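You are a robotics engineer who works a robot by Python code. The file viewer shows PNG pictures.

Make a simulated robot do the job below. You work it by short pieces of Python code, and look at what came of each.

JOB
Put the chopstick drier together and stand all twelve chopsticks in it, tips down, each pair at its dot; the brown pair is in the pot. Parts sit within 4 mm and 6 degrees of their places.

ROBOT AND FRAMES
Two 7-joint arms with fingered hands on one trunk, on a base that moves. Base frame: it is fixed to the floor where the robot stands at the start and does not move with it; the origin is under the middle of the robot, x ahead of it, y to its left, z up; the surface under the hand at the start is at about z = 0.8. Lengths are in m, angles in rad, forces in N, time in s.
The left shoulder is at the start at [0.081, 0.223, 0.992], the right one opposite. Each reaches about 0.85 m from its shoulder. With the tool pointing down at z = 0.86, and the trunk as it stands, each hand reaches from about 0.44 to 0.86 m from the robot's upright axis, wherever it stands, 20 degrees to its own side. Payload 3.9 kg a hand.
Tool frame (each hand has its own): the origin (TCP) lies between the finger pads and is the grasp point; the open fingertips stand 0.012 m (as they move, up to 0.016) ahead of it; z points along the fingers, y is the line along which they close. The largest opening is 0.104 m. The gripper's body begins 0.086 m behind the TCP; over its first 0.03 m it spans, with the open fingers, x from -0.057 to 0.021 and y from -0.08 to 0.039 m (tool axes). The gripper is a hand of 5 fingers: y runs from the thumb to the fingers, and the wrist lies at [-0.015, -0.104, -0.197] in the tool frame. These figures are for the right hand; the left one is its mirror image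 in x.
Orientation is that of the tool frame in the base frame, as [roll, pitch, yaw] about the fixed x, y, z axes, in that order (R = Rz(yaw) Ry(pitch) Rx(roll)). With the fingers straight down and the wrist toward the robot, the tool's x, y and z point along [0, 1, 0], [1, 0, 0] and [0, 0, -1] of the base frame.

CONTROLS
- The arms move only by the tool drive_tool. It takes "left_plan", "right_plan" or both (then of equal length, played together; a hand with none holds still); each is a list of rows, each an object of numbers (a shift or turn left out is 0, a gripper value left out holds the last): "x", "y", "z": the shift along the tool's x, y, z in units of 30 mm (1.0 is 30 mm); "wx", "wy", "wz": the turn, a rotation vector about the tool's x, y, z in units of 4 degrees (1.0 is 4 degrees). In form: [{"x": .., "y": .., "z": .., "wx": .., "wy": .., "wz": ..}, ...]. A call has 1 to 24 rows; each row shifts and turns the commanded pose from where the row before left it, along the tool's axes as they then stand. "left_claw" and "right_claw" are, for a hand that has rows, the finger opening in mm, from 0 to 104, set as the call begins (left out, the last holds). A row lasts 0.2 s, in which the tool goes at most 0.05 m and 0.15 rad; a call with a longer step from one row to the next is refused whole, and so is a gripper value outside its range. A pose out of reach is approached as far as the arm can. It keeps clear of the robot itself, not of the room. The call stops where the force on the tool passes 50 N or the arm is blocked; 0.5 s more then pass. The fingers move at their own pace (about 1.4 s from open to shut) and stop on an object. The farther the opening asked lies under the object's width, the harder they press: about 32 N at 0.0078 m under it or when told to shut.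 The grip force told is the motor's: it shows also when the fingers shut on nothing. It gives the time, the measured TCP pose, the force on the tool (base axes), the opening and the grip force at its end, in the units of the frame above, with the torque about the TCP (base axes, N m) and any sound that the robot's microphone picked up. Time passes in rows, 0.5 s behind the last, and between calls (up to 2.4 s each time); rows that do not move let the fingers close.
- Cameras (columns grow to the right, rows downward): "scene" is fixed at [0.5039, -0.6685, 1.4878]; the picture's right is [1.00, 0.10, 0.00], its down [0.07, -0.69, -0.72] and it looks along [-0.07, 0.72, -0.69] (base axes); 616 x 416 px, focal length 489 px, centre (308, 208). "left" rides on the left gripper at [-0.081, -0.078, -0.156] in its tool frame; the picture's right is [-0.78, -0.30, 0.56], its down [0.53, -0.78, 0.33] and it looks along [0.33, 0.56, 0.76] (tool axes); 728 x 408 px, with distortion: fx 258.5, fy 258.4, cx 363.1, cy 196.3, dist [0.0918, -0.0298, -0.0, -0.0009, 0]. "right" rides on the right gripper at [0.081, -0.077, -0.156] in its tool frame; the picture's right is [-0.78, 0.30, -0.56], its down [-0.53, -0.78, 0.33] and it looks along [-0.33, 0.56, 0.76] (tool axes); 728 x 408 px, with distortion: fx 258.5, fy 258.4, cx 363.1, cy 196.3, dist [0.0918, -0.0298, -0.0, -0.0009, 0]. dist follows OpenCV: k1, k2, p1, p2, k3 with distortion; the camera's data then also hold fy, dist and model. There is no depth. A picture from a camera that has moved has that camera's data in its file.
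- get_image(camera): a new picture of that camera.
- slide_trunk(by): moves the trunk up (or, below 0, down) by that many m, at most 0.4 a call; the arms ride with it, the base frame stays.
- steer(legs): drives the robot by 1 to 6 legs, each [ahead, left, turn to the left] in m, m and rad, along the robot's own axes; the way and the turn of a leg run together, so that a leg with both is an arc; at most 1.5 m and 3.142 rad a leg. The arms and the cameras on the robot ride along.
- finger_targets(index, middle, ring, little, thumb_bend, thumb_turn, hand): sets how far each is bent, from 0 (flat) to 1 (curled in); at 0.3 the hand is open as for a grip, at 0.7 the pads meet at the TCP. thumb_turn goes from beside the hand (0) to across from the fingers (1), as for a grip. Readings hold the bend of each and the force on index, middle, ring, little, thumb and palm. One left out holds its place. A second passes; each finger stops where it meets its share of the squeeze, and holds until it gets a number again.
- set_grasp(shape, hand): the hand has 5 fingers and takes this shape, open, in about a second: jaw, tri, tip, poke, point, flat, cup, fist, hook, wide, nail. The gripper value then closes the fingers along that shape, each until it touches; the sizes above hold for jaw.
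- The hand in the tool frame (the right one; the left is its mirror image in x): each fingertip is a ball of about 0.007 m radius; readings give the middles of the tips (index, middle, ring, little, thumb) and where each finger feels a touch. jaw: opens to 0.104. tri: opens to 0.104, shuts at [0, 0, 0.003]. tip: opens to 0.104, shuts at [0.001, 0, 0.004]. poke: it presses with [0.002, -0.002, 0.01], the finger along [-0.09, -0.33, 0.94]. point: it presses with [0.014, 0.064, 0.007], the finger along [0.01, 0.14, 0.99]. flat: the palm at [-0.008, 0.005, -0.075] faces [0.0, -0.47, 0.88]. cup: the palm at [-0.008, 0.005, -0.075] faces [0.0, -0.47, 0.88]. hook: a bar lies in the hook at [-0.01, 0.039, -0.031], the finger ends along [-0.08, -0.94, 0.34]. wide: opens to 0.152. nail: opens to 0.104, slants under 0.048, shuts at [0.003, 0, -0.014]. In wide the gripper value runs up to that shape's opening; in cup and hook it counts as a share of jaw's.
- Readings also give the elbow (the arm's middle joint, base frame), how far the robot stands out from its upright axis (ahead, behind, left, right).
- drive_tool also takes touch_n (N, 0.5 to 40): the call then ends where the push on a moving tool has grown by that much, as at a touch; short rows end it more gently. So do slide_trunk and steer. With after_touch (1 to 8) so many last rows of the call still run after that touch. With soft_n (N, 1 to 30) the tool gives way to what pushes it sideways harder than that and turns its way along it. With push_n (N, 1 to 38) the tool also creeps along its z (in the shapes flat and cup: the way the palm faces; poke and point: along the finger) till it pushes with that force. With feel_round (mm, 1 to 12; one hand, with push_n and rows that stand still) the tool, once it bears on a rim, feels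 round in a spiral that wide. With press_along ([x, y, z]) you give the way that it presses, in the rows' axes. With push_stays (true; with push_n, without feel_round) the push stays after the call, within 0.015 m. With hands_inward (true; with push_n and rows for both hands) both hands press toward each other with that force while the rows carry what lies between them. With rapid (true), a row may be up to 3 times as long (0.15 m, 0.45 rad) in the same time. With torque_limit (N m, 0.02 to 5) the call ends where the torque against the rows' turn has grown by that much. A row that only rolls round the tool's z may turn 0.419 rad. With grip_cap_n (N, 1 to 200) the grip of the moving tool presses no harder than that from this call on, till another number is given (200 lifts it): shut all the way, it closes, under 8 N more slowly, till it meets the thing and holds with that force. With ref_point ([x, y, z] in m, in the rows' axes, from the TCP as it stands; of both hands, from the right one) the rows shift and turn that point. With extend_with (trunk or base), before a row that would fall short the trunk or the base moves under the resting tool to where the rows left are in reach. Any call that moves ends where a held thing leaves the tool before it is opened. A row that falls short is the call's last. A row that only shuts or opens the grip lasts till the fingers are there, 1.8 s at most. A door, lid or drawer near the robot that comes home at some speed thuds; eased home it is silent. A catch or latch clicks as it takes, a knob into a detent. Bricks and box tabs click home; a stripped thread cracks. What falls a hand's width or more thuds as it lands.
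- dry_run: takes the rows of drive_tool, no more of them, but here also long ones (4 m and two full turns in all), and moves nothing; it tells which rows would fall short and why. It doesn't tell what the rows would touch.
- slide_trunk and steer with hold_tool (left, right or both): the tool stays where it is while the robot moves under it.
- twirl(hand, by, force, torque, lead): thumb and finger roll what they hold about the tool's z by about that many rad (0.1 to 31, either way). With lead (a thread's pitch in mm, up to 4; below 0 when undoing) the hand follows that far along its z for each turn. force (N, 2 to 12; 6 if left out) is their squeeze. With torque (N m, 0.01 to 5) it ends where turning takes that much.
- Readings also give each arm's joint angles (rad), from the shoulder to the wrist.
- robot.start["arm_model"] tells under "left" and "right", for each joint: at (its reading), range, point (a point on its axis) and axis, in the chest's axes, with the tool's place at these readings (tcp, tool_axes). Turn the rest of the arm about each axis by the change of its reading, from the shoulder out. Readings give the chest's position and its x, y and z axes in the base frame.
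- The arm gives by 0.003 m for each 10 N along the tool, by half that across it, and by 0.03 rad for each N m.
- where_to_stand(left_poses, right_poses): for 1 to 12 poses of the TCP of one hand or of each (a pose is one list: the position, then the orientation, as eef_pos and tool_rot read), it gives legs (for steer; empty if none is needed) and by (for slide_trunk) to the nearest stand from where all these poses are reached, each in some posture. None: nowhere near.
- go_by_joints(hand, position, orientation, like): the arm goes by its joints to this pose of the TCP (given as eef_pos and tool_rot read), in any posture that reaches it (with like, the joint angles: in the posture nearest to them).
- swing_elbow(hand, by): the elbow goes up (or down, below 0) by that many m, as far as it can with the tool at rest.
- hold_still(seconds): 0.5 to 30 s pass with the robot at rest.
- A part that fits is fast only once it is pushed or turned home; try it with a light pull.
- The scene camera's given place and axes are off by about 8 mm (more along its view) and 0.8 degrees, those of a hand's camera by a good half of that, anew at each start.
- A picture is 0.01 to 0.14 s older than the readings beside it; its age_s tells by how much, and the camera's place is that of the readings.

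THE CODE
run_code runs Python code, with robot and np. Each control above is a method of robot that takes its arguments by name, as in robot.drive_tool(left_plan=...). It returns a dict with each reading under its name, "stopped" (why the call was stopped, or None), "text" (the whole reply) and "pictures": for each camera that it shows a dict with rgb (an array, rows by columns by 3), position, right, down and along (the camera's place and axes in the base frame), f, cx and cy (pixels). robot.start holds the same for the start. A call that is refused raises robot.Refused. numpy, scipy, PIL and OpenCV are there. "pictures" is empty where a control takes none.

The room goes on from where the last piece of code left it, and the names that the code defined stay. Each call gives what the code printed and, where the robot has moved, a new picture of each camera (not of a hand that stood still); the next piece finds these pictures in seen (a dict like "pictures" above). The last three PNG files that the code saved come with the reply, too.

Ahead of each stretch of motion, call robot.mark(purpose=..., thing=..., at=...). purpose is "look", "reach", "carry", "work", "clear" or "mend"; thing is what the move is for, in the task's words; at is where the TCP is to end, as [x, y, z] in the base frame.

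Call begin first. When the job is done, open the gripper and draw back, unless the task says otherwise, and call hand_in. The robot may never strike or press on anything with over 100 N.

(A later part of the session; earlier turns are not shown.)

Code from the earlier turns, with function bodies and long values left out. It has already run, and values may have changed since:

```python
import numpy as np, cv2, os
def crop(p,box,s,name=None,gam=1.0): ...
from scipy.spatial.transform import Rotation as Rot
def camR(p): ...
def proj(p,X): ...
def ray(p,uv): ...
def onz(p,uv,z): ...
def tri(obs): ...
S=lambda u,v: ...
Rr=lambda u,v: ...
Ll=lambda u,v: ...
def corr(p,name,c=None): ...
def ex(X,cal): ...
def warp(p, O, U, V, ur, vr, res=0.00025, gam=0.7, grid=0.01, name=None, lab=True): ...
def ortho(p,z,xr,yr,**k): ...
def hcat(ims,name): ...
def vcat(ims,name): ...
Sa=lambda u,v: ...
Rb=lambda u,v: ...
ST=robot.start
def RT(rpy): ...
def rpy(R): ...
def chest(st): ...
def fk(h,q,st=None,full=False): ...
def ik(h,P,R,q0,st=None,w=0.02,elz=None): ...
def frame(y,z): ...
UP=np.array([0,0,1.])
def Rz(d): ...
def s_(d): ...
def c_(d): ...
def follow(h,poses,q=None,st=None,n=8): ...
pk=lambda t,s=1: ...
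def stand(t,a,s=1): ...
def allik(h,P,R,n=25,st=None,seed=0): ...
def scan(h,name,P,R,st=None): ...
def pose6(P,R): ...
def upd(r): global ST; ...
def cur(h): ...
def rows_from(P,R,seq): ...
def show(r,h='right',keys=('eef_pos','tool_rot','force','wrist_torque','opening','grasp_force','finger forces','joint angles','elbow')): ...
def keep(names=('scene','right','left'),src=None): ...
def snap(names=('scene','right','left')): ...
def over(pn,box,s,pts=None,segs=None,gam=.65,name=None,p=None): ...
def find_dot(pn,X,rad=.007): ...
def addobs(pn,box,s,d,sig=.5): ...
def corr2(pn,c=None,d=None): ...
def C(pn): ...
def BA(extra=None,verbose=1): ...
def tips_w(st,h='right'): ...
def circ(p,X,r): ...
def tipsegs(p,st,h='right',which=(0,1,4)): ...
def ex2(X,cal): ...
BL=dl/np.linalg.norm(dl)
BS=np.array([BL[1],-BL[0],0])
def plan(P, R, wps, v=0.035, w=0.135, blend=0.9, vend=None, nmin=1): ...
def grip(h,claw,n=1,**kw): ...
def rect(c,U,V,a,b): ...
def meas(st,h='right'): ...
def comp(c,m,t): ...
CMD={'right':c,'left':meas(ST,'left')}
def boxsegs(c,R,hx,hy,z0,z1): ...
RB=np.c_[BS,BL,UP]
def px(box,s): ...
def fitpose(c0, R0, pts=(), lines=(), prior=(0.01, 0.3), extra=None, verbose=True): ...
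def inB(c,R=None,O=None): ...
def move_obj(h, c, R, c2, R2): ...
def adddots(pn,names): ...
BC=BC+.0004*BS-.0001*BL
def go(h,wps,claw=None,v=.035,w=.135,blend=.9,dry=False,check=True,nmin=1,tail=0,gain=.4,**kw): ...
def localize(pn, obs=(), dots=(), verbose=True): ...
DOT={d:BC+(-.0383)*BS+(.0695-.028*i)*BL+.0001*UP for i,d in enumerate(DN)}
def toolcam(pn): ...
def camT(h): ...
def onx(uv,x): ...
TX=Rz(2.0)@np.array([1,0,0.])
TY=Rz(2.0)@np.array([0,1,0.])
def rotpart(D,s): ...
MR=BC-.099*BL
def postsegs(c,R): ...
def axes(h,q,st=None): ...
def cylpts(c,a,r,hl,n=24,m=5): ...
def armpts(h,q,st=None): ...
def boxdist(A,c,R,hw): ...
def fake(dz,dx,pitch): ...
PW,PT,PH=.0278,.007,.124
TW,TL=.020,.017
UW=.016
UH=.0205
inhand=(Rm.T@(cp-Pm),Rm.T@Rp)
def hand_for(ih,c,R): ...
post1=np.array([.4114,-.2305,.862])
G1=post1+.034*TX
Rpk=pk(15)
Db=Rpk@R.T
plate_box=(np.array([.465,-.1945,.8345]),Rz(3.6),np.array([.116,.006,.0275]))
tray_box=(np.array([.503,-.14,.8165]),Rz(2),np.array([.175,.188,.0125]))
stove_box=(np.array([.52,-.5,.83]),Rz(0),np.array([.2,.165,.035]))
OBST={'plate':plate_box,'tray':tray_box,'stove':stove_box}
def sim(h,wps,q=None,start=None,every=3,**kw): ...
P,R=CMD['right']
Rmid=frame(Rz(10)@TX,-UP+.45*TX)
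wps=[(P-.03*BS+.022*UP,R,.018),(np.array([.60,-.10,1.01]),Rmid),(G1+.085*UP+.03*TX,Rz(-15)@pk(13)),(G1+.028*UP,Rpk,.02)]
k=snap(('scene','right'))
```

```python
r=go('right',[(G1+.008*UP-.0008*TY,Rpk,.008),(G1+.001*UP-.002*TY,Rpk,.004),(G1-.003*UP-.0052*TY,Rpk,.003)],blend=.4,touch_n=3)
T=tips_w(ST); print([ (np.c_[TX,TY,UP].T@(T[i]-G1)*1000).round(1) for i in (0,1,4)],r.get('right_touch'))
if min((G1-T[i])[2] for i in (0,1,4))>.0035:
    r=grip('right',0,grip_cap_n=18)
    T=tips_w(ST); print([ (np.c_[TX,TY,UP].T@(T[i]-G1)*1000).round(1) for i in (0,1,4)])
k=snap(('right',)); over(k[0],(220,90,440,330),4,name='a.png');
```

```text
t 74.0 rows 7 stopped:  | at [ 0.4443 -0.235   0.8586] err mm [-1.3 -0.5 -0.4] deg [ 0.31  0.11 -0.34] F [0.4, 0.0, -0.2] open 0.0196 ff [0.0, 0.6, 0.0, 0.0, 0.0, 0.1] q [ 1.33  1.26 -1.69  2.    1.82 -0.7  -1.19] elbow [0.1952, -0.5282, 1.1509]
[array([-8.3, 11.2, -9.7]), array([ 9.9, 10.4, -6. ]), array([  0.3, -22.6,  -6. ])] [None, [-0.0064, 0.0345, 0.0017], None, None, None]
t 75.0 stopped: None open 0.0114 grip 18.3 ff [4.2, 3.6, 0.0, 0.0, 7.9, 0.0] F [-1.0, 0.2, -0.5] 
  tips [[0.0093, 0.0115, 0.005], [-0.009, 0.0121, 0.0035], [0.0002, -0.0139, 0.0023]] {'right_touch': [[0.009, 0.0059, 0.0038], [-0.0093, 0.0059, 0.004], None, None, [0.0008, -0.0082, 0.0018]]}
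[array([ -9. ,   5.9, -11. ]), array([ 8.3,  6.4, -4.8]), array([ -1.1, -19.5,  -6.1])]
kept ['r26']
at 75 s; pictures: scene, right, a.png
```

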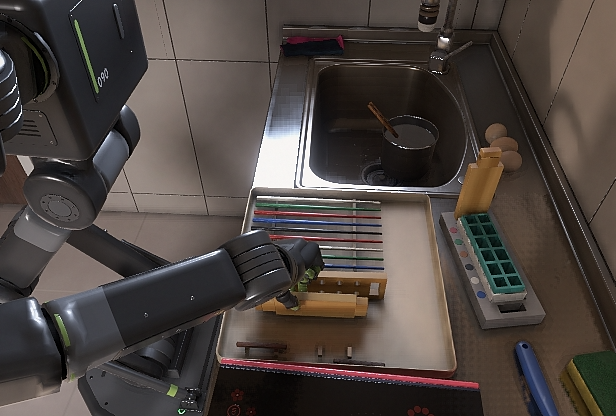

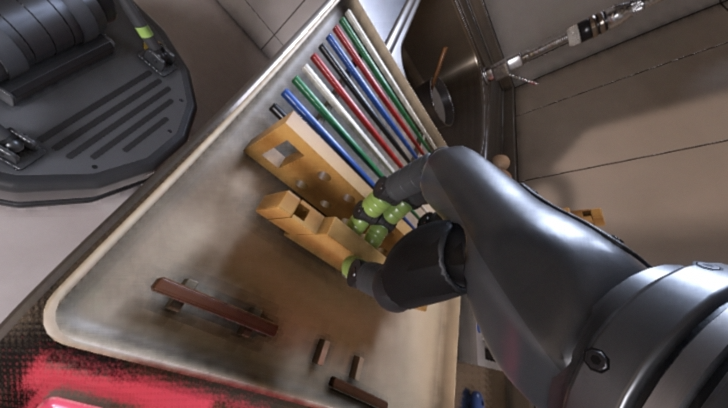

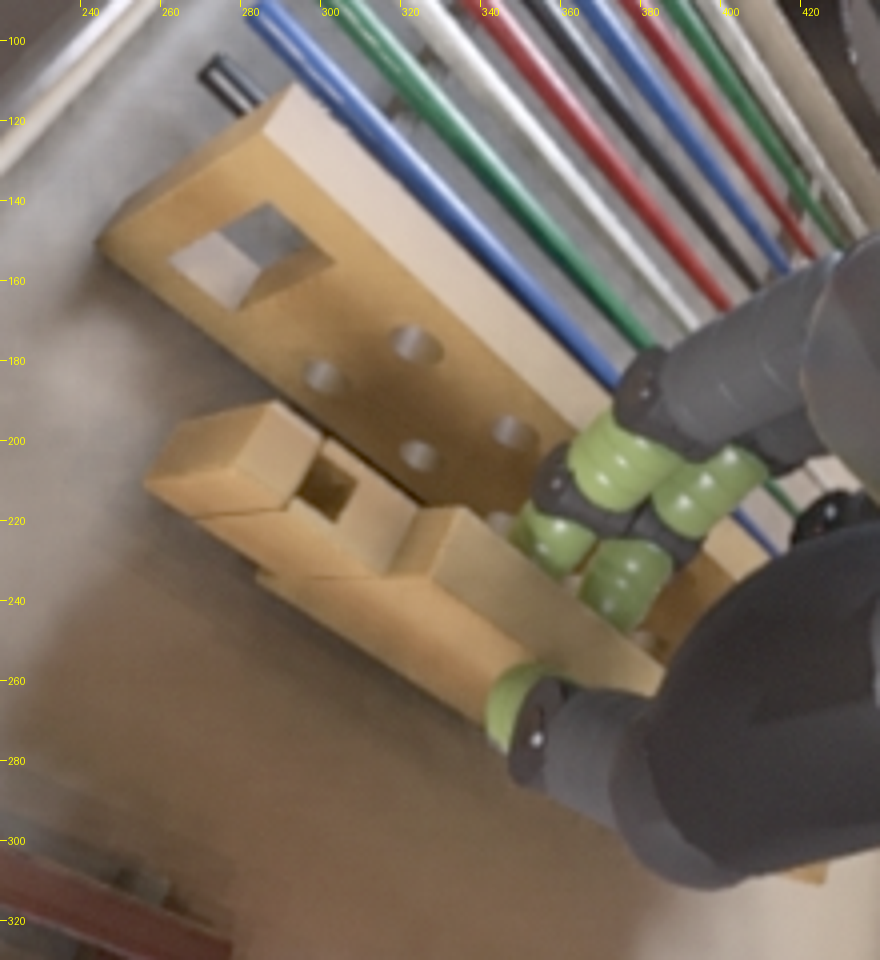

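```python
P,R=CMD['right']
D=np.c_[-UP,-BL,-BS]@np.c_[TX,TY,UP].T
Rf=Rot.from_rotvec(-np.radians(2)*BL).as_matrix()@D@R
Pseat=MR-.0242*BS+.0915*UP
wps=[(np.array([.58,-.20,1.02]),rotpart(Rf@R.T,.5)@R),(Pseat+.056*UP,Rf)]
q=sim('right',[(P+.07*UP,R)]+wps+[(Pseat,Rf)],w=.145,every=4)
```

```text
0 [ 1.35  1.27 -1.68  2.01  1.83 -0.72 -1.18] el [ 0.19 -0.53  1.15] wr [ 0.41 -0.34  1.06] err 0.000
4 [ 1.42  1.33 -1.58  2.01  2.05 -0.69 -1.08] el [ 0.17 -0.54  1.16] wr [ 0.42 -0.36  1.12] err 0.000
8 [ 1.29  1.35 -1.51  1.98  2.37 -0.31 -1.04] el [ 0.17 -0.54  1.16] wr [ 0.42 -0.38  1.09] err 0.000
12 [ 1.03  1.28 -1.28  2.02  2.58  0.14 -0.92] el [ 0.18 -0.53  1.13] wr [ 0.41 -0.35  1.07] err 0.000
16 [ 0.85  1.05 -1.16  1.95  2.57  0.62 -0.67] el [ 0.21 -0.5   1.07] wr [ 0.43 -0.29  1.02] err 0.000
20 [ 0.8   0.73 -1.05  1.75  2.62  1.01 -0.51] el [ 0.26 -0.43  1.01] wr [ 0.47 -0.21  1.  ] err 0.000
24 [ 0.83  0.41 -0.95  1.4   2.63  1.22 -0.3 ] el [ 0.31 -0.34  0.98] wr [ 0.54 -0.15  0.99] err 0.000
26 [ 0.8   0.38 -0.97  1.31  2.57  1.17 -0.21] el [ 0.3  -0.33  0.97] wr [ 0.54 -0.15  0.95] err 0.000
rows 27 max step 0.13 {'plate': np.float64(0.039), 'tray': np.float64(0.071), 'stove': np.float64(0.041)}
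at 75 s; pictures: none, as the robot has not moved
```

```python
Rmid=frame(Rz(10)@TX,-UP+.6*TX)
wps=[(np.array([.58,-.21,1.03]),Rmid),(Pseat+.056*UP,Rf)]
q=sim('right',[(P+.07*UP,R)]+wps+[(Pseat,Rf)],w=.165,every=4)
print(len(plan(P+.07*UP,R,wps,w=.165,blend=.7)))
```

```text
0 [ 1.35  1.27 -1.68  2.01  1.83 -0.72 -1.18] el [ 0.19 -0.53  1.15] wr [ 0.41 -0.34  1.06] err 0.000
4 [ 1.47  1.34 -1.61  2.11  1.7  -0.63 -0.73] el [ 0.17 -0.54  1.17] wr [ 0.4  -0.34  1.13] err 0.000
8 [ 1.32  1.27 -1.4   2.21  0.71 -0.64  0.61] el [ 0.19 -0.53  1.15] wr [ 0.39 -0.3   1.14] err 0.000
12 [ 1.12  1.06 -1.22  2.15  0.18 -0.99  1.39] el [ 0.24 -0.5   1.11] wr [ 0.41 -0.25  1.12] err 0.000
16 [ 0.87  0.83 -1.05  1.93 -0.22 -1.08  2.02] el [ 0.26 -0.45  1.03] wr [ 0.45 -0.22  1.06] err 0.000
20 [ 0.78  0.51 -0.89  1.6  -0.47 -1.19  2.54] el [ 0.29 -0.37  0.98] wr [ 0.51 -0.17  1.01] err 0.000
24 [ 0.75  0.35 -0.87  1.31 -0.62 -1.13  2.88] el [ 0.29 -0.32  0.95] wr [ 0.54 -0.15  0.95] err 0.000
rows 25 max step 0.38 {'plate': np.float64(0.039), 'tray': np.float64(0.07), 'stove': np.float64(0.041)}
21
at 75 s; pictures: none, as the robot has not moved
```

```python
robot.mark(purpose='carry',thing='post',at=Pseat.tolist())
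r=go('right',[(P+.07*UP-.002*TY,R,.022)],blend=.6)
print(r['right_touch'])
if r['right_grasp_force']>5 and r['right_opening']>.005:
    r=go('right',wps,w=.146,blend=.7)
    print(r['right_touch'],r['right_fingertips'])
k=snap()
P,R=cur('right'); c0,R0=P+R@inhand[0],R@inhand[1]; print(inB(c0,R0,MR))
sg=postsegs(c0,R0)+rect(MR,BS,BL,.0203,.0075)
over(k[1],(240,180,490,360),6,segs=sg,name='a.png')
over(k[0],(475,180,585,335),8,segs=sg,name='b.png')
over(k[2],(470,0,620,135),8,segs=sg,name='c.png');
```

```text
t 76.5 rows 5 stopped:  | at [ 0.4476 -0.2365  0.9292] err mm [2.5 0.2 0.4] deg [ 0.18  0.07 -0.09] F [0.5, -0.5, -1.0] open 0.0098 ff [9.0, 7.0, 0.0, 0.0, 16.0, 0.0] q [ 1.44  1.31 -1.58  2.06  1.88 -0.86 -1.11] elbow [0.1811, -0.5341, 1.1658]
[[0.0078, 0.0054, 0.0035], [-0.0092, 0.006, 0.0032], None, None, [0.0002, -0.008, 0.0019]]
t 82.4 rows 24 stopped:  | at [ 0.7535 -0.2086  0.9756] err mm [-1.   1.8 -1.2] deg [-0.52  0.34  0.43] F [-0.8, -0.1, -0.3] open 0.0095 ff [9.8, 5.9, 0.0, 0.0, 15.8, 0.0] q [ 0.83  0.4  -0.89  1.45 -0.49 -1.23  2.76] elbow [0.3058, -0.3354, 0.9752]
[[0.0075, 0.0057, 0.0039], [-0.0093, 0.0054, 0.0028], None, None, [-0.0001, -0.008, 0.0015]] [[0.0077, 0.0103, 0.0038], [-0.01, 0.01, 0.003], [-0.0249, -0.0054, -0.0659], [-0.0372, -0.0059, -0.0697], [0.0008, -0.013, 0.0031]]
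kept ['s24', 'r27', 'l10']
(array([-1.7,  2.4, 57. ]), array([-2.22,  1.68,  1.99]))
at 82 s; pictures: scene, right, a.png, b.png, c.png
```

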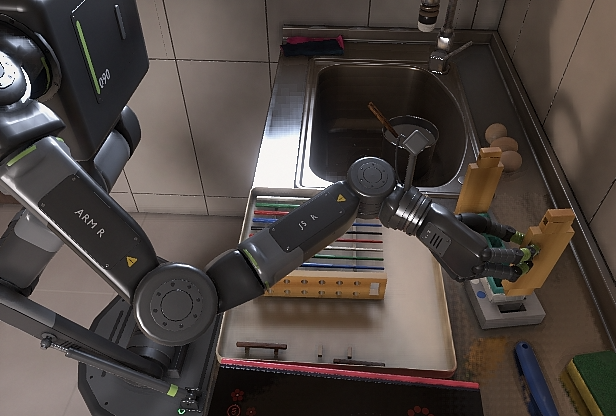

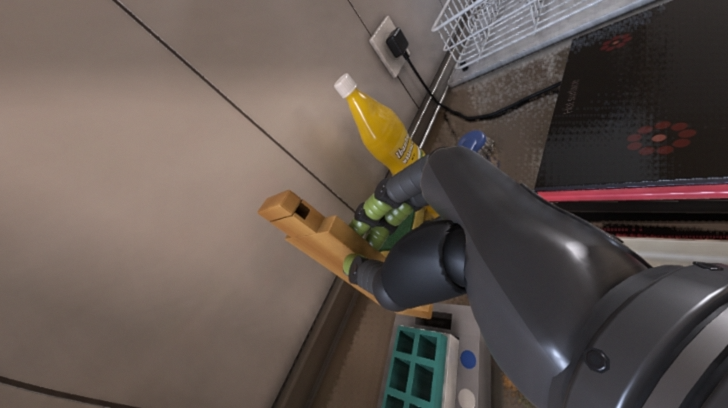

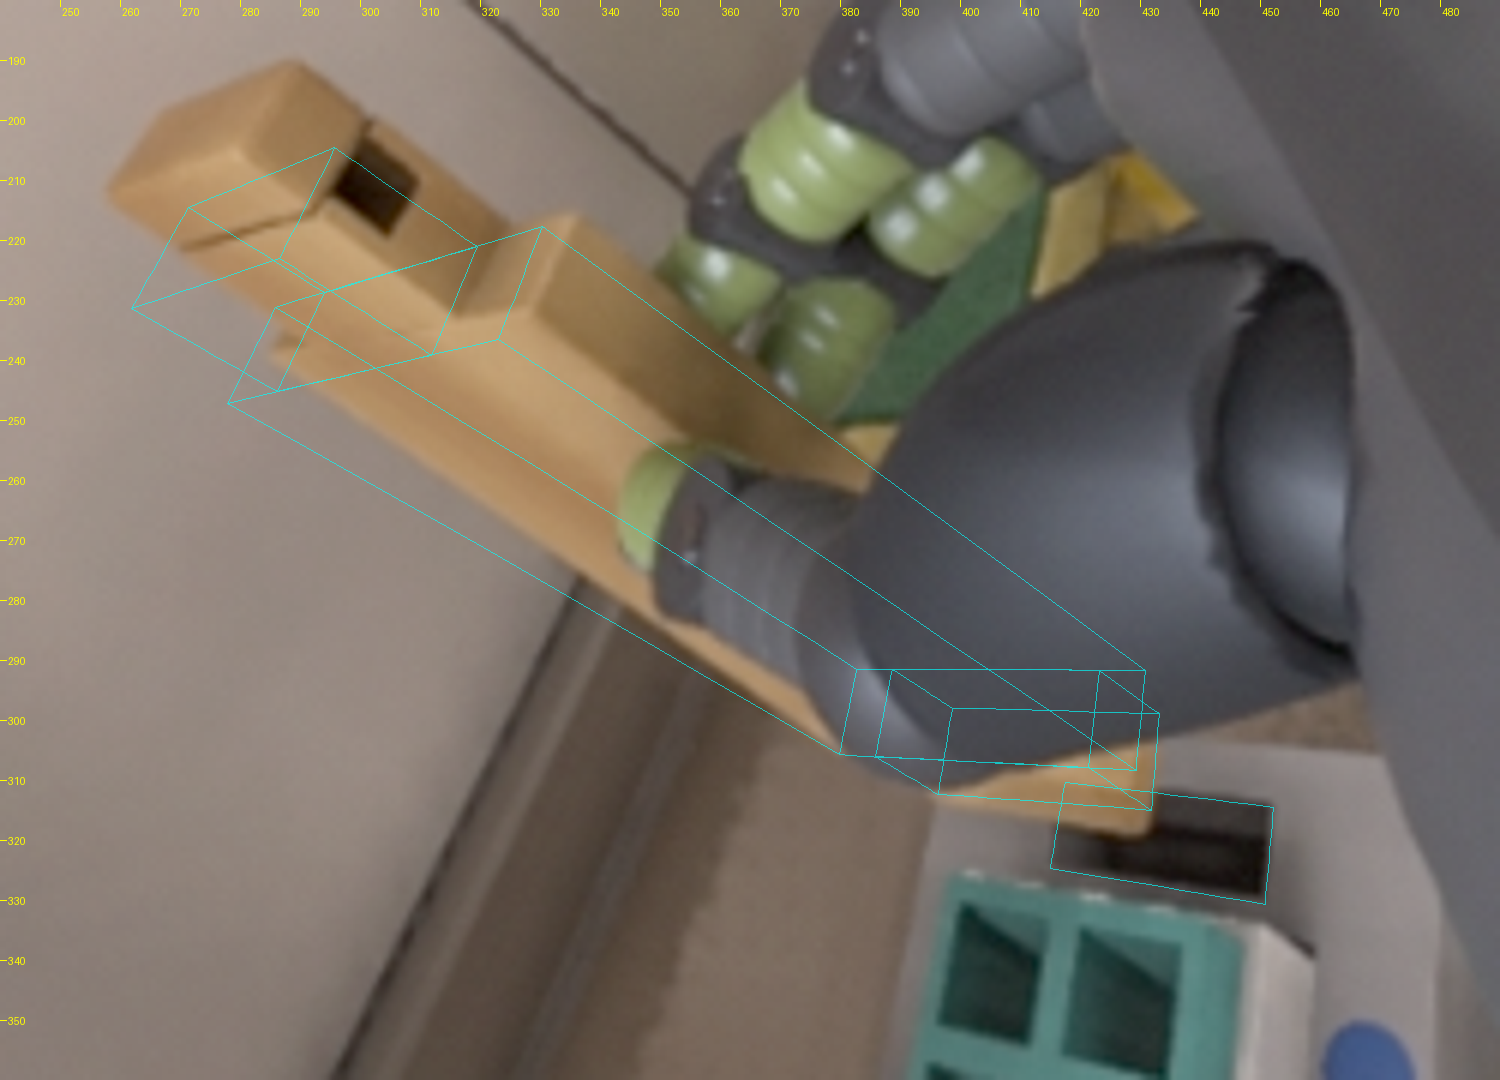

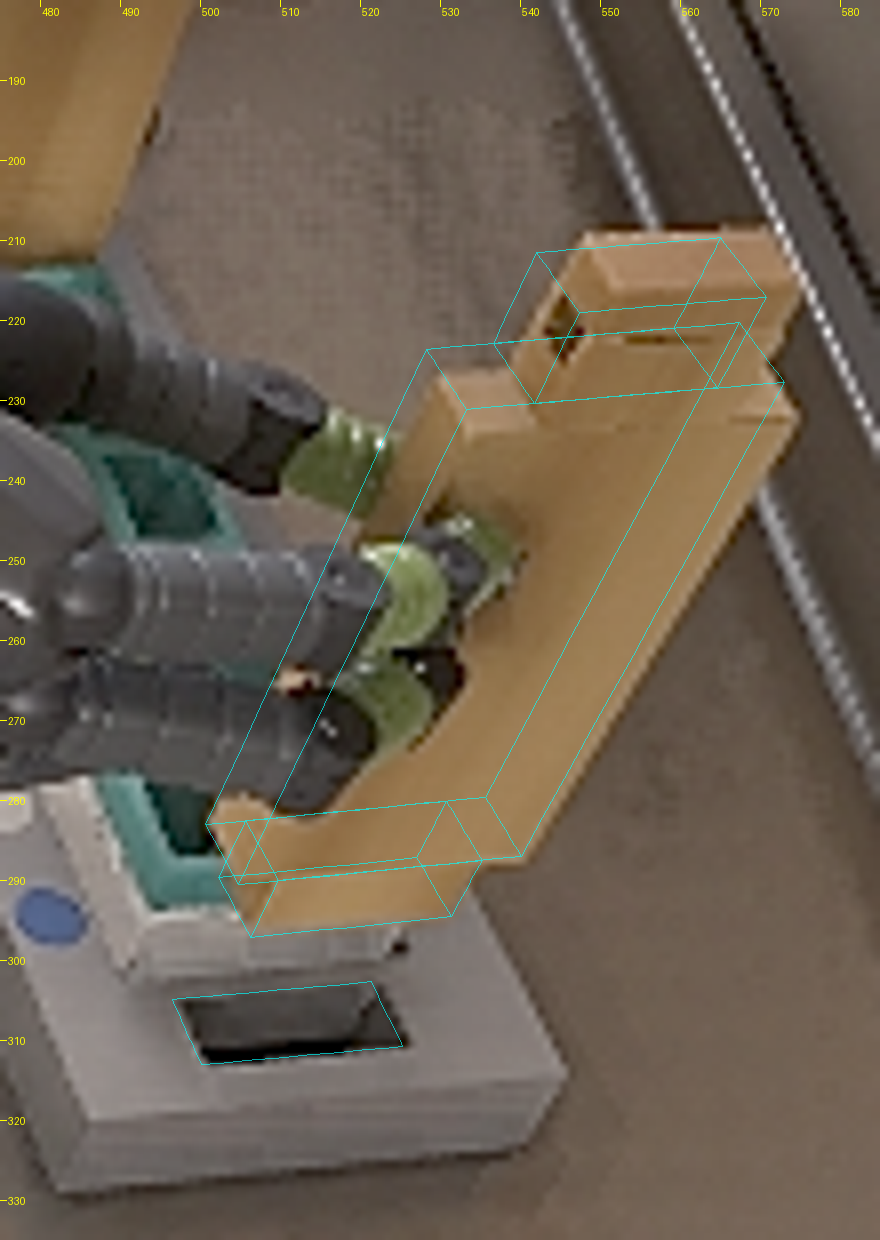

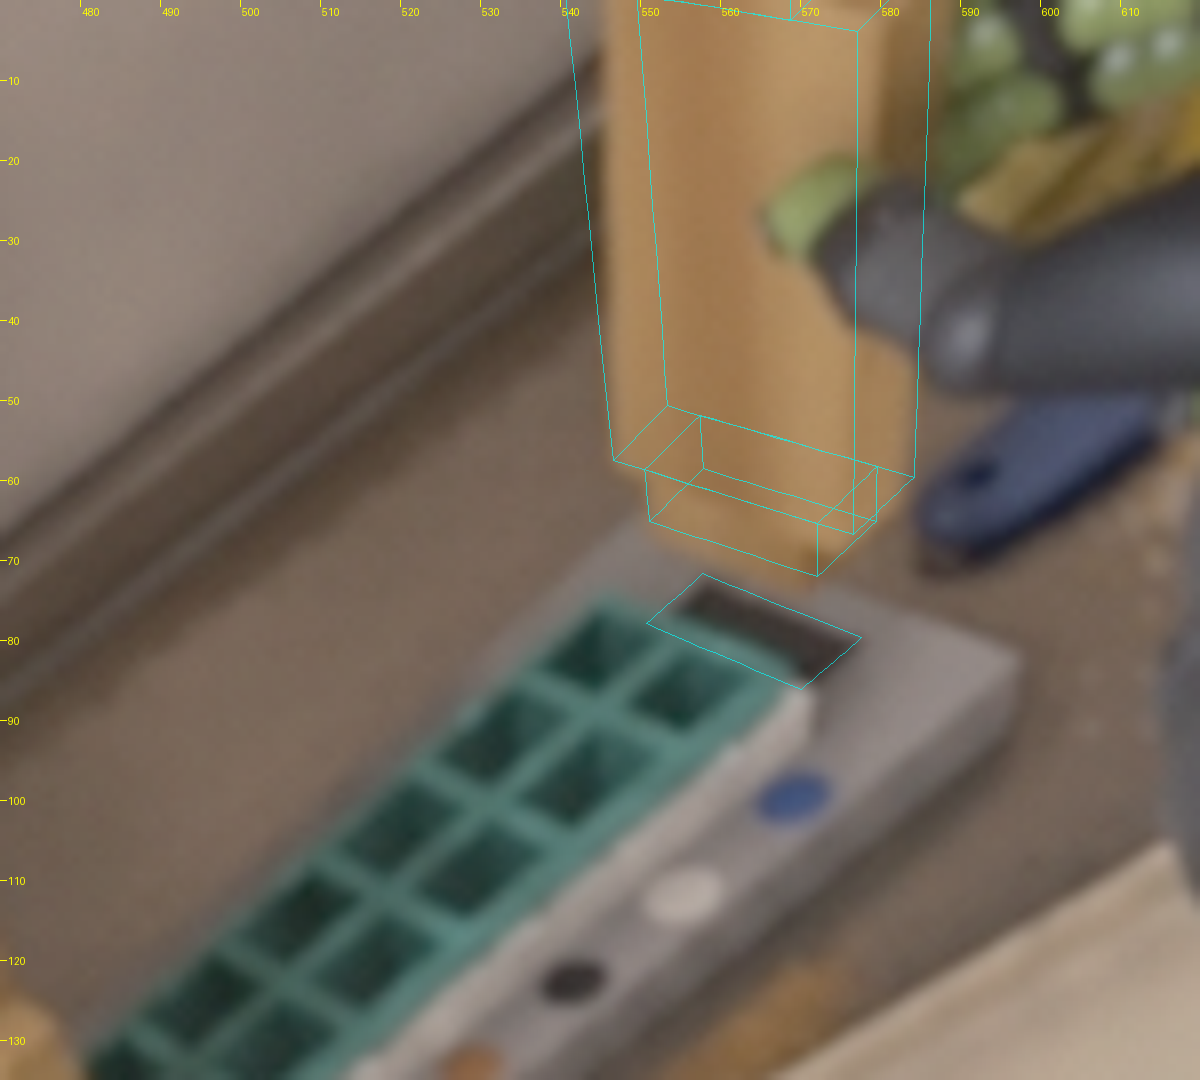

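```python
a=px((240,180),6); b=px((475,180),8); l=px((470,0),8)
localize('r27',obs=[(MR-.0203*BS-.0075*BL,a(1271,805),.5),(MR-.0203*BS+.0075*BL,a(1262,902),.7)],dots=['dblue','dwhite'])
localize('l10',dots=['dblue','dwhite','dblack','dbrown'])
rr,ss,ll=C('r27'),C('s24'),C('l10')
cp,Rp=fitpose(c0,R0,pts=[(rr,(-PW,PT,PH),a(535,305),.7),(rr,(-PW,-PT,PH),a(573,211),.7),(rr,(PW,PT,PH),a(266,353),.7),(rr,(-UW,PT,PH),a(458,318),.7),(rr,(UW,PT,PH+UH),a(178,252),.7),(rr,(-UW,PT,PH+UH),a(322,212),.7),
  (rr,(-TW,PT,-TL),a(1149,838),.6),(rr,(TW,PT,-TL),a(935,803),.8),(ss,(-PW,PT,PH),b(438,375),.5),(ss,(-PW,-PT,PH),b(470,437),.5),(ss,(PW,-PT,PH),b(799,414),.5),(ss,(PW,-PT,0),b(525,863),.5),(ss,(TW,-PT,-TL),b(452,916),.5),(ss,(-TW,-PT,-TL),b(252,933),.5),
  (ll,(PW,PT,0),l(612,468),.8),(ll,(-TW,PT,-TL),l(808,592),.8)],
  lines=[(rr,(PW,PT,PH),(PW,PT,0),a(828,742),.5),(rr,(-PW,-PT,PH),(-PW,-PT,0),a(868,452),.7),(ll,(PW,PT,PH),(PW,PT,0),l(603,20),.7),(ll,(-PW,-PT,PH),(-PW,-PT,0),l(914,440),.7)])
print(inB(cp,Rp,MR),'tenon end',inB(cp+Rp@[0,0,-TL],None,MR))
print(inB(onz(ss,b(290,1026),BC[2]),None,MR), CMD['right'][0],cur('right')[0])
```

```text
r27 3 pose fix [ 0.1  0.2 -0.  -0.5  0.2 -0.2] res 0.2
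l10 1 pose fix [-0.6 -2.6  0.9  1.3 -0.1  0.5] res 0.5
res [-1.6  0.4  0.5 -1.5 -0.8  0.2  0.4  0.2 -0.3  0.3 -0.3  0.2 -1.1 -1.1 -0.6 -0.5 -0.5  0.3 -0.1  0.6 -0.2  1.2 -0.3  0.1 -0.2  0.3 -0.8 -0.1  0.5  0.3 -0.3
  1.1 -0.6  0.   0.5  0.1] 
sd mm [0.35 0.29 0.27] deg [0.16 0.19 0.45]
(array([-0.7,  3.4, 55. ]), array([ 1.  ,  0.97, -0.82])) tenon end [-0.9  3.7 38. ]
[ 0.3 -0.7  0. ] [ 0.7541 -0.2097  0.9763] [ 0.7535 -0.2086  0.9756]
at 82 s; pictures: none, as the robot has not moved
```

```python
MR=MR+.0003*BS-.0003*BL
Pn,Rn=move_obj('right',cp,Rp,MR+(TL+.004)*UP,RB)
Pn=Pn+(CMD['right'][0]-cur('right')[0])*0
r=go('right',[(Pn+.022*UP,Rn,.008),(Pn,Rn,.008)],w=.04,blend=.5,touch_n=3,gain=0)
k=snap()
c0=MR+(TL+.004)*UP
sg=postsegs(c0,RB)+rect(MR,BS,BL,.0203,.0075)
over(k[1],(240,180,490,360),6,segs=sg,name='a.png')
over(k[0],(475,200,585,335),9,segs=sg,name='b.png')
over(k[2],(520,10,620,125),9,segs=sg,name='c.png');
```

```text
t 84.3 rows 6 stopped:  | at [ 0.7558 -0.2116  0.9414] err mm [ 1.8  0.5 -0.5] deg [ 0.19  0.16 -0.04] F [-0.2, 0.6, -0.6] open 0.0086 ff [9.5, 6.2, 0.1, 0.1, 15.7, 0.0] q [ 0.71  0.34 -0.77  1.38 -0.65 -1.11  2.77] elbow [0.285, -0.3182, 0.948]
kept ['s25', 'r28', 'l11']
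at 84 s; pictures: scene, right, a.png, b.png, c.png
```

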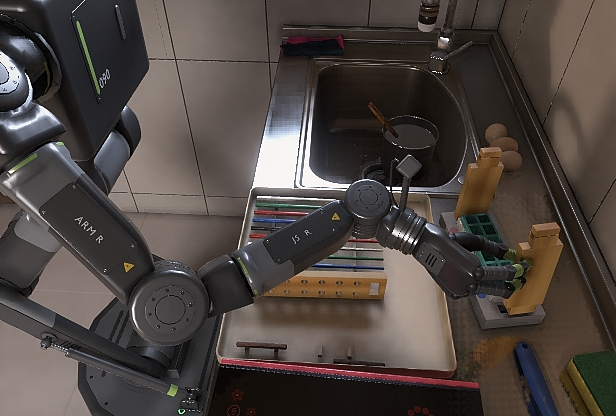

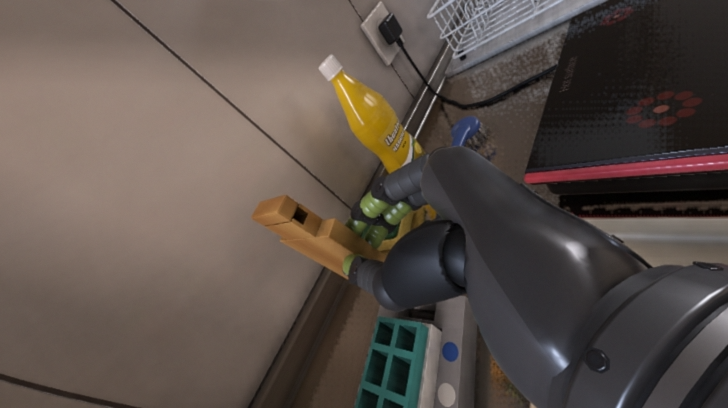

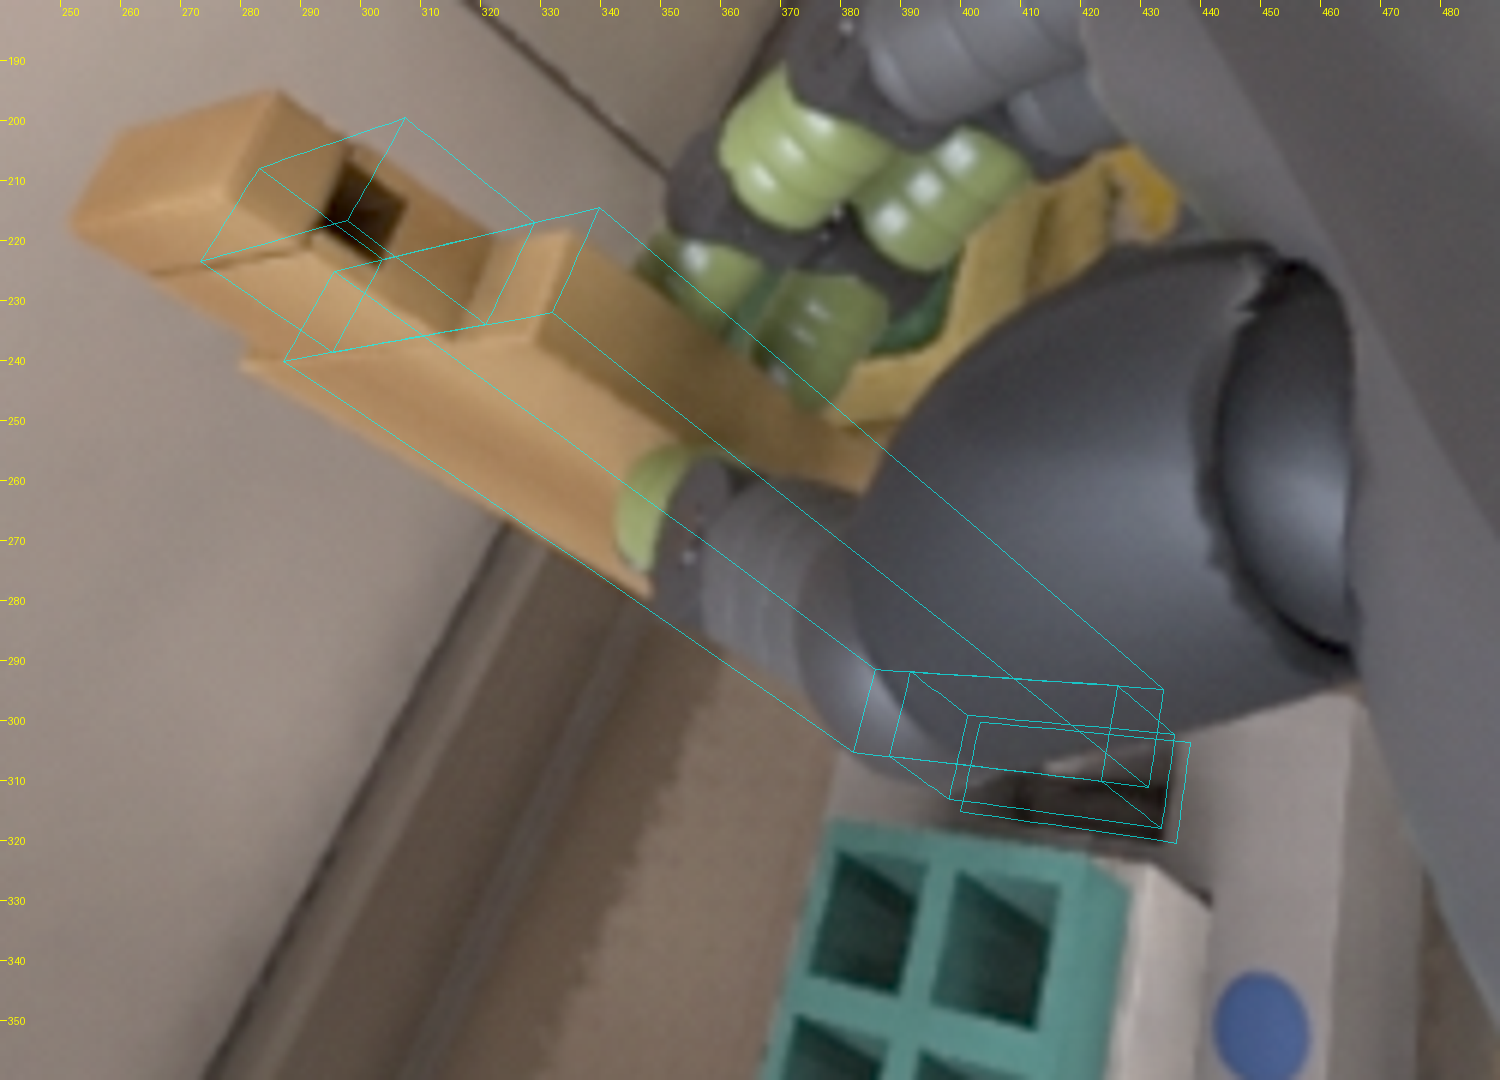

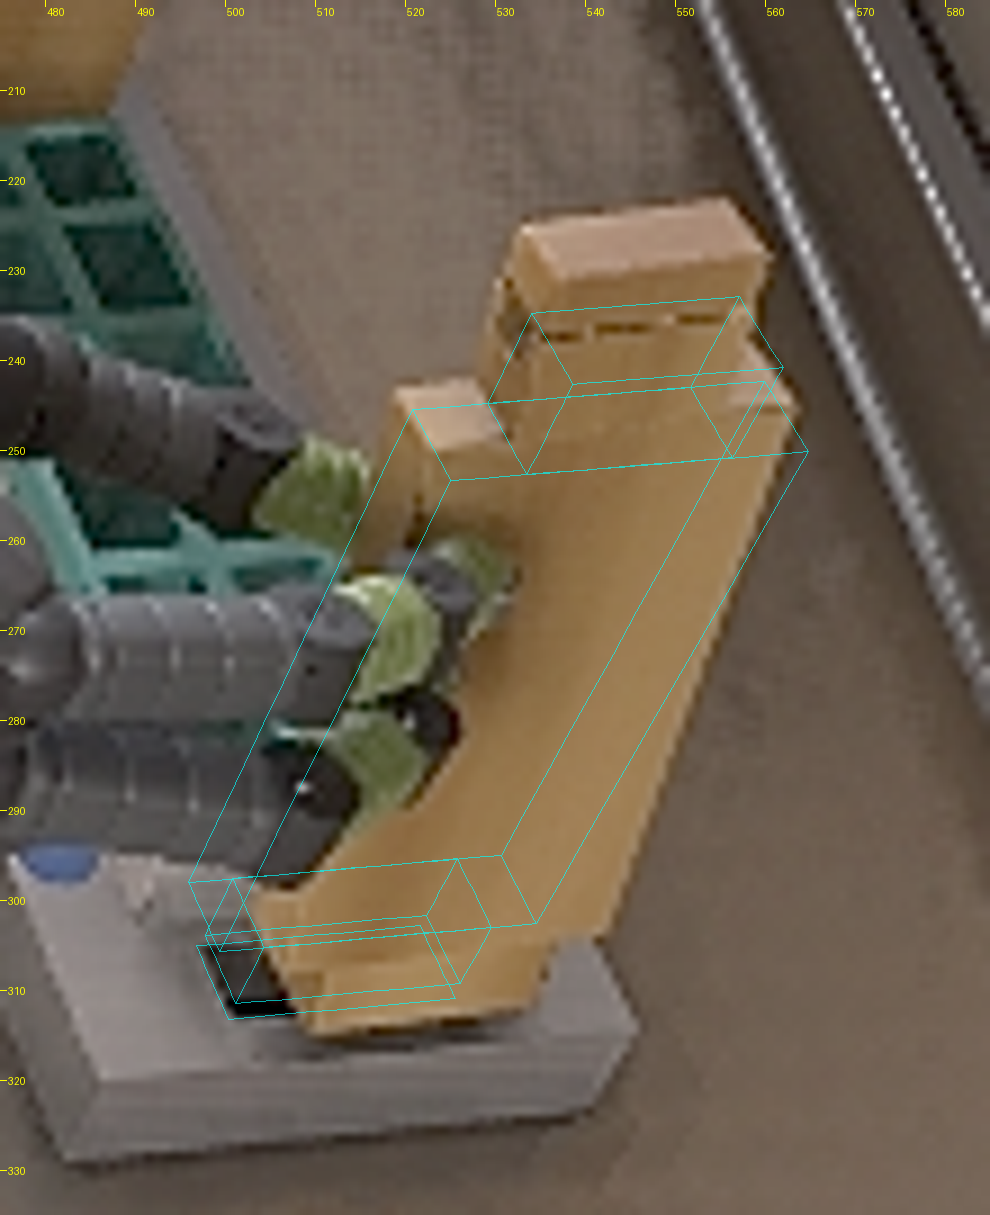

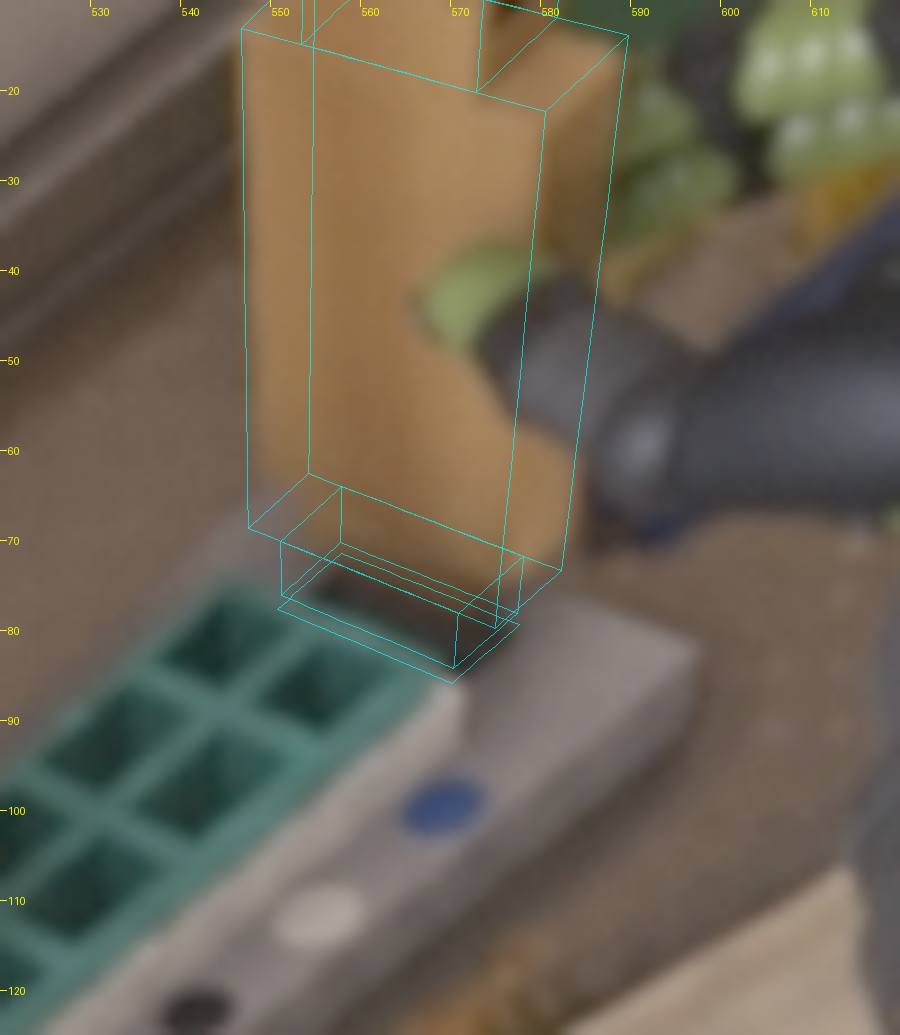

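```python
print(ST['right_touch'],ST['right_fingertips'])
a=px((240,180),6); b=px((475,200),9); l=px((520,10),9)
localize('r28',obs=[(MR-.0203*BS+.0075*BL,a(1165,838),1.)],dots=['dblue','dwhite'])
localize('l11',obs=[(DOT['dblue'],l(443,808),.4),(DOT['dwhite'],l(320,915),.4),(DOT['dblack'],l(197,1013),.5)])
rr,ss,ll=C('r28'),C('s25'),C('l11')
cp,Rp=fitpose(c0,RB,pts=[(rr,(-PW,PT,PH),a(534,340),.7),(rr,(-PW,-PT,PH),a(571,228),.7),(rr,(PW,PT,PH),a(238,367),.7),(rr,(-UW,PT,PH),a(456,341),.7),(rr,(UW,PT,PH+UH),a(150,275),.7),(rr,(-UW,PT,PH+UH),a(313,238),.7),
  (ss,(-PW,PT,PH),b(397,387),.5),(ss,(-PW,-PT,PH),b(432,452),.5),(ss,(PW,-PT,PH),b(798,404),.5),(ss,(PW,-PT,0),b(604,935),.5),(ss,(TW,-PT,-TL),b(530,1007),.5),(ss,(-TW,-PT,-TL),b(312,1036),.5),
  (ll,(PW,PT,0),l(263,478),1)],
  lines=[(rr,(PW,PT,PH),(PW,PT,0),a(645,596),.5),(rr,(-PW,-PT,PH),(-PW,-PT,0),a(880,452),.7),(ll,(PW,PT,PH),(PW,PT,0),l(237,100),.7),(ll,(-PW,-PT,PH),(-PW,-PT,0),l(586,520),.7)])
print(inB(cp,Rp,MR),'tenon end',inB(cp+Rp@[0,0,-TL],None,MR))
for s in ((1,1),(1,-1),(-1,1),(-1,-1)): print(s,inB(cp+Rp@np.array([s[0]*TW,s[1]*PT,-TL]),None,MR))
T=tips_w(ST); print([(Rp.T@(T[i]-cp)*1000).round(1) for i in (0,1,4)])
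```

```text
[[0.0099, 0.0049, 0.0044], [-0.0093, 0.0062, 0.0037], None, None, [-0.0003, -0.0078, 0.0033]] [[0.0099, 0.0102, 0.0026], [-0.0094, 0.0108, 0.0039], [-0.0249, -0.0054, -0.0659], [-0.0372, -0.0059, -0.0697], [0.0008, -0.013, 0.0031]]
r28 2 pose fix [-0.4  0.4  0.2 -1.9 -0.9 -0.6] res 1.0
l11 3 pose fix [-0.5 -1.4  0.6  0.7 -0.   0.4] res 0.6
res [-0.9 -0.9 -0.  -1.4 -0.2 -0.3  0.2  0.2 -0.1  0.7 -0.   2.  -0.6  0.3 -0.   0.3 -0.1  0.6  0.   0.1  0.6 -0.2 -0.8 -0.1 -0.2 -0.3  0.  -0.1  0.4 -0.6] 
sd mm [0.43 0.39 0.3 ] deg [0.22 0.22 0.45]
(array([ 6.1, -7.9, 25.4]), array([-5.17, -3.91, -0.05])) tenon end [ 7.3 -9.4  8.5]
(1, 1) [27.3 -2.4  9.2]
(1, -1) [ 27.2 -16.3  10.5]
(-1, 1) [-12.6  -2.5   6.5]
(-1, -1) [-12.7 -16.4   7.8]
[array([-18.3, -12. ,  96.7]), array([-22.4, -11.2,  77.8]), array([-20.6,  11.8,  89.7])]
at 84 s; pictures: none, as the robot has not moved
```

```python
robot.mark(purpose='mend',thing='post',at=(CMD['right'][0]).tolist())
CMD['right']=(CMD['right'][0],CMD['right'][1])
Pn,Rn=move_obj('right',cp,Rp,MR+(TL+.005)*UP,RB)
r=go('right',[(Pn,Rn,.004)],w=.03,blend=.5,touch_n=3,gain=0)
k=snap()
c0=MR+(TL+.005)*UP
sg=postsegs(c0,RB)+rect(MR,BS,BL,.0203,.0075)
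over(k[1],(240,180,490,360),6,segs=sg,name='a.png')
over(k[0],(475,200,585,335),9,segs=sg,name='b.png')
over(k[2],(520,10,620,125),9,segs=sg,name='c.png');
```

```text
t 85.6 rows 5 stopped:  | at [ 0.7551 -0.2112  0.9427] err mm [1.1 1.1 2. ] deg [-0.03 -0.09 -0.13] F [-0.6, 0.0, -0.7] open 0.0085 ff [9.9, 6.1, 0.0, 0.0, 16.0, 0.0] q [ 0.72  0.33 -0.73  1.41 -0.51 -1.14  2.69] elbow [0.2907, -0.3191, 0.9505]
kept ['s26', 'r29', 'l12']
at 86 s; pictures: scene, right, a.png, b.png, c.png
```

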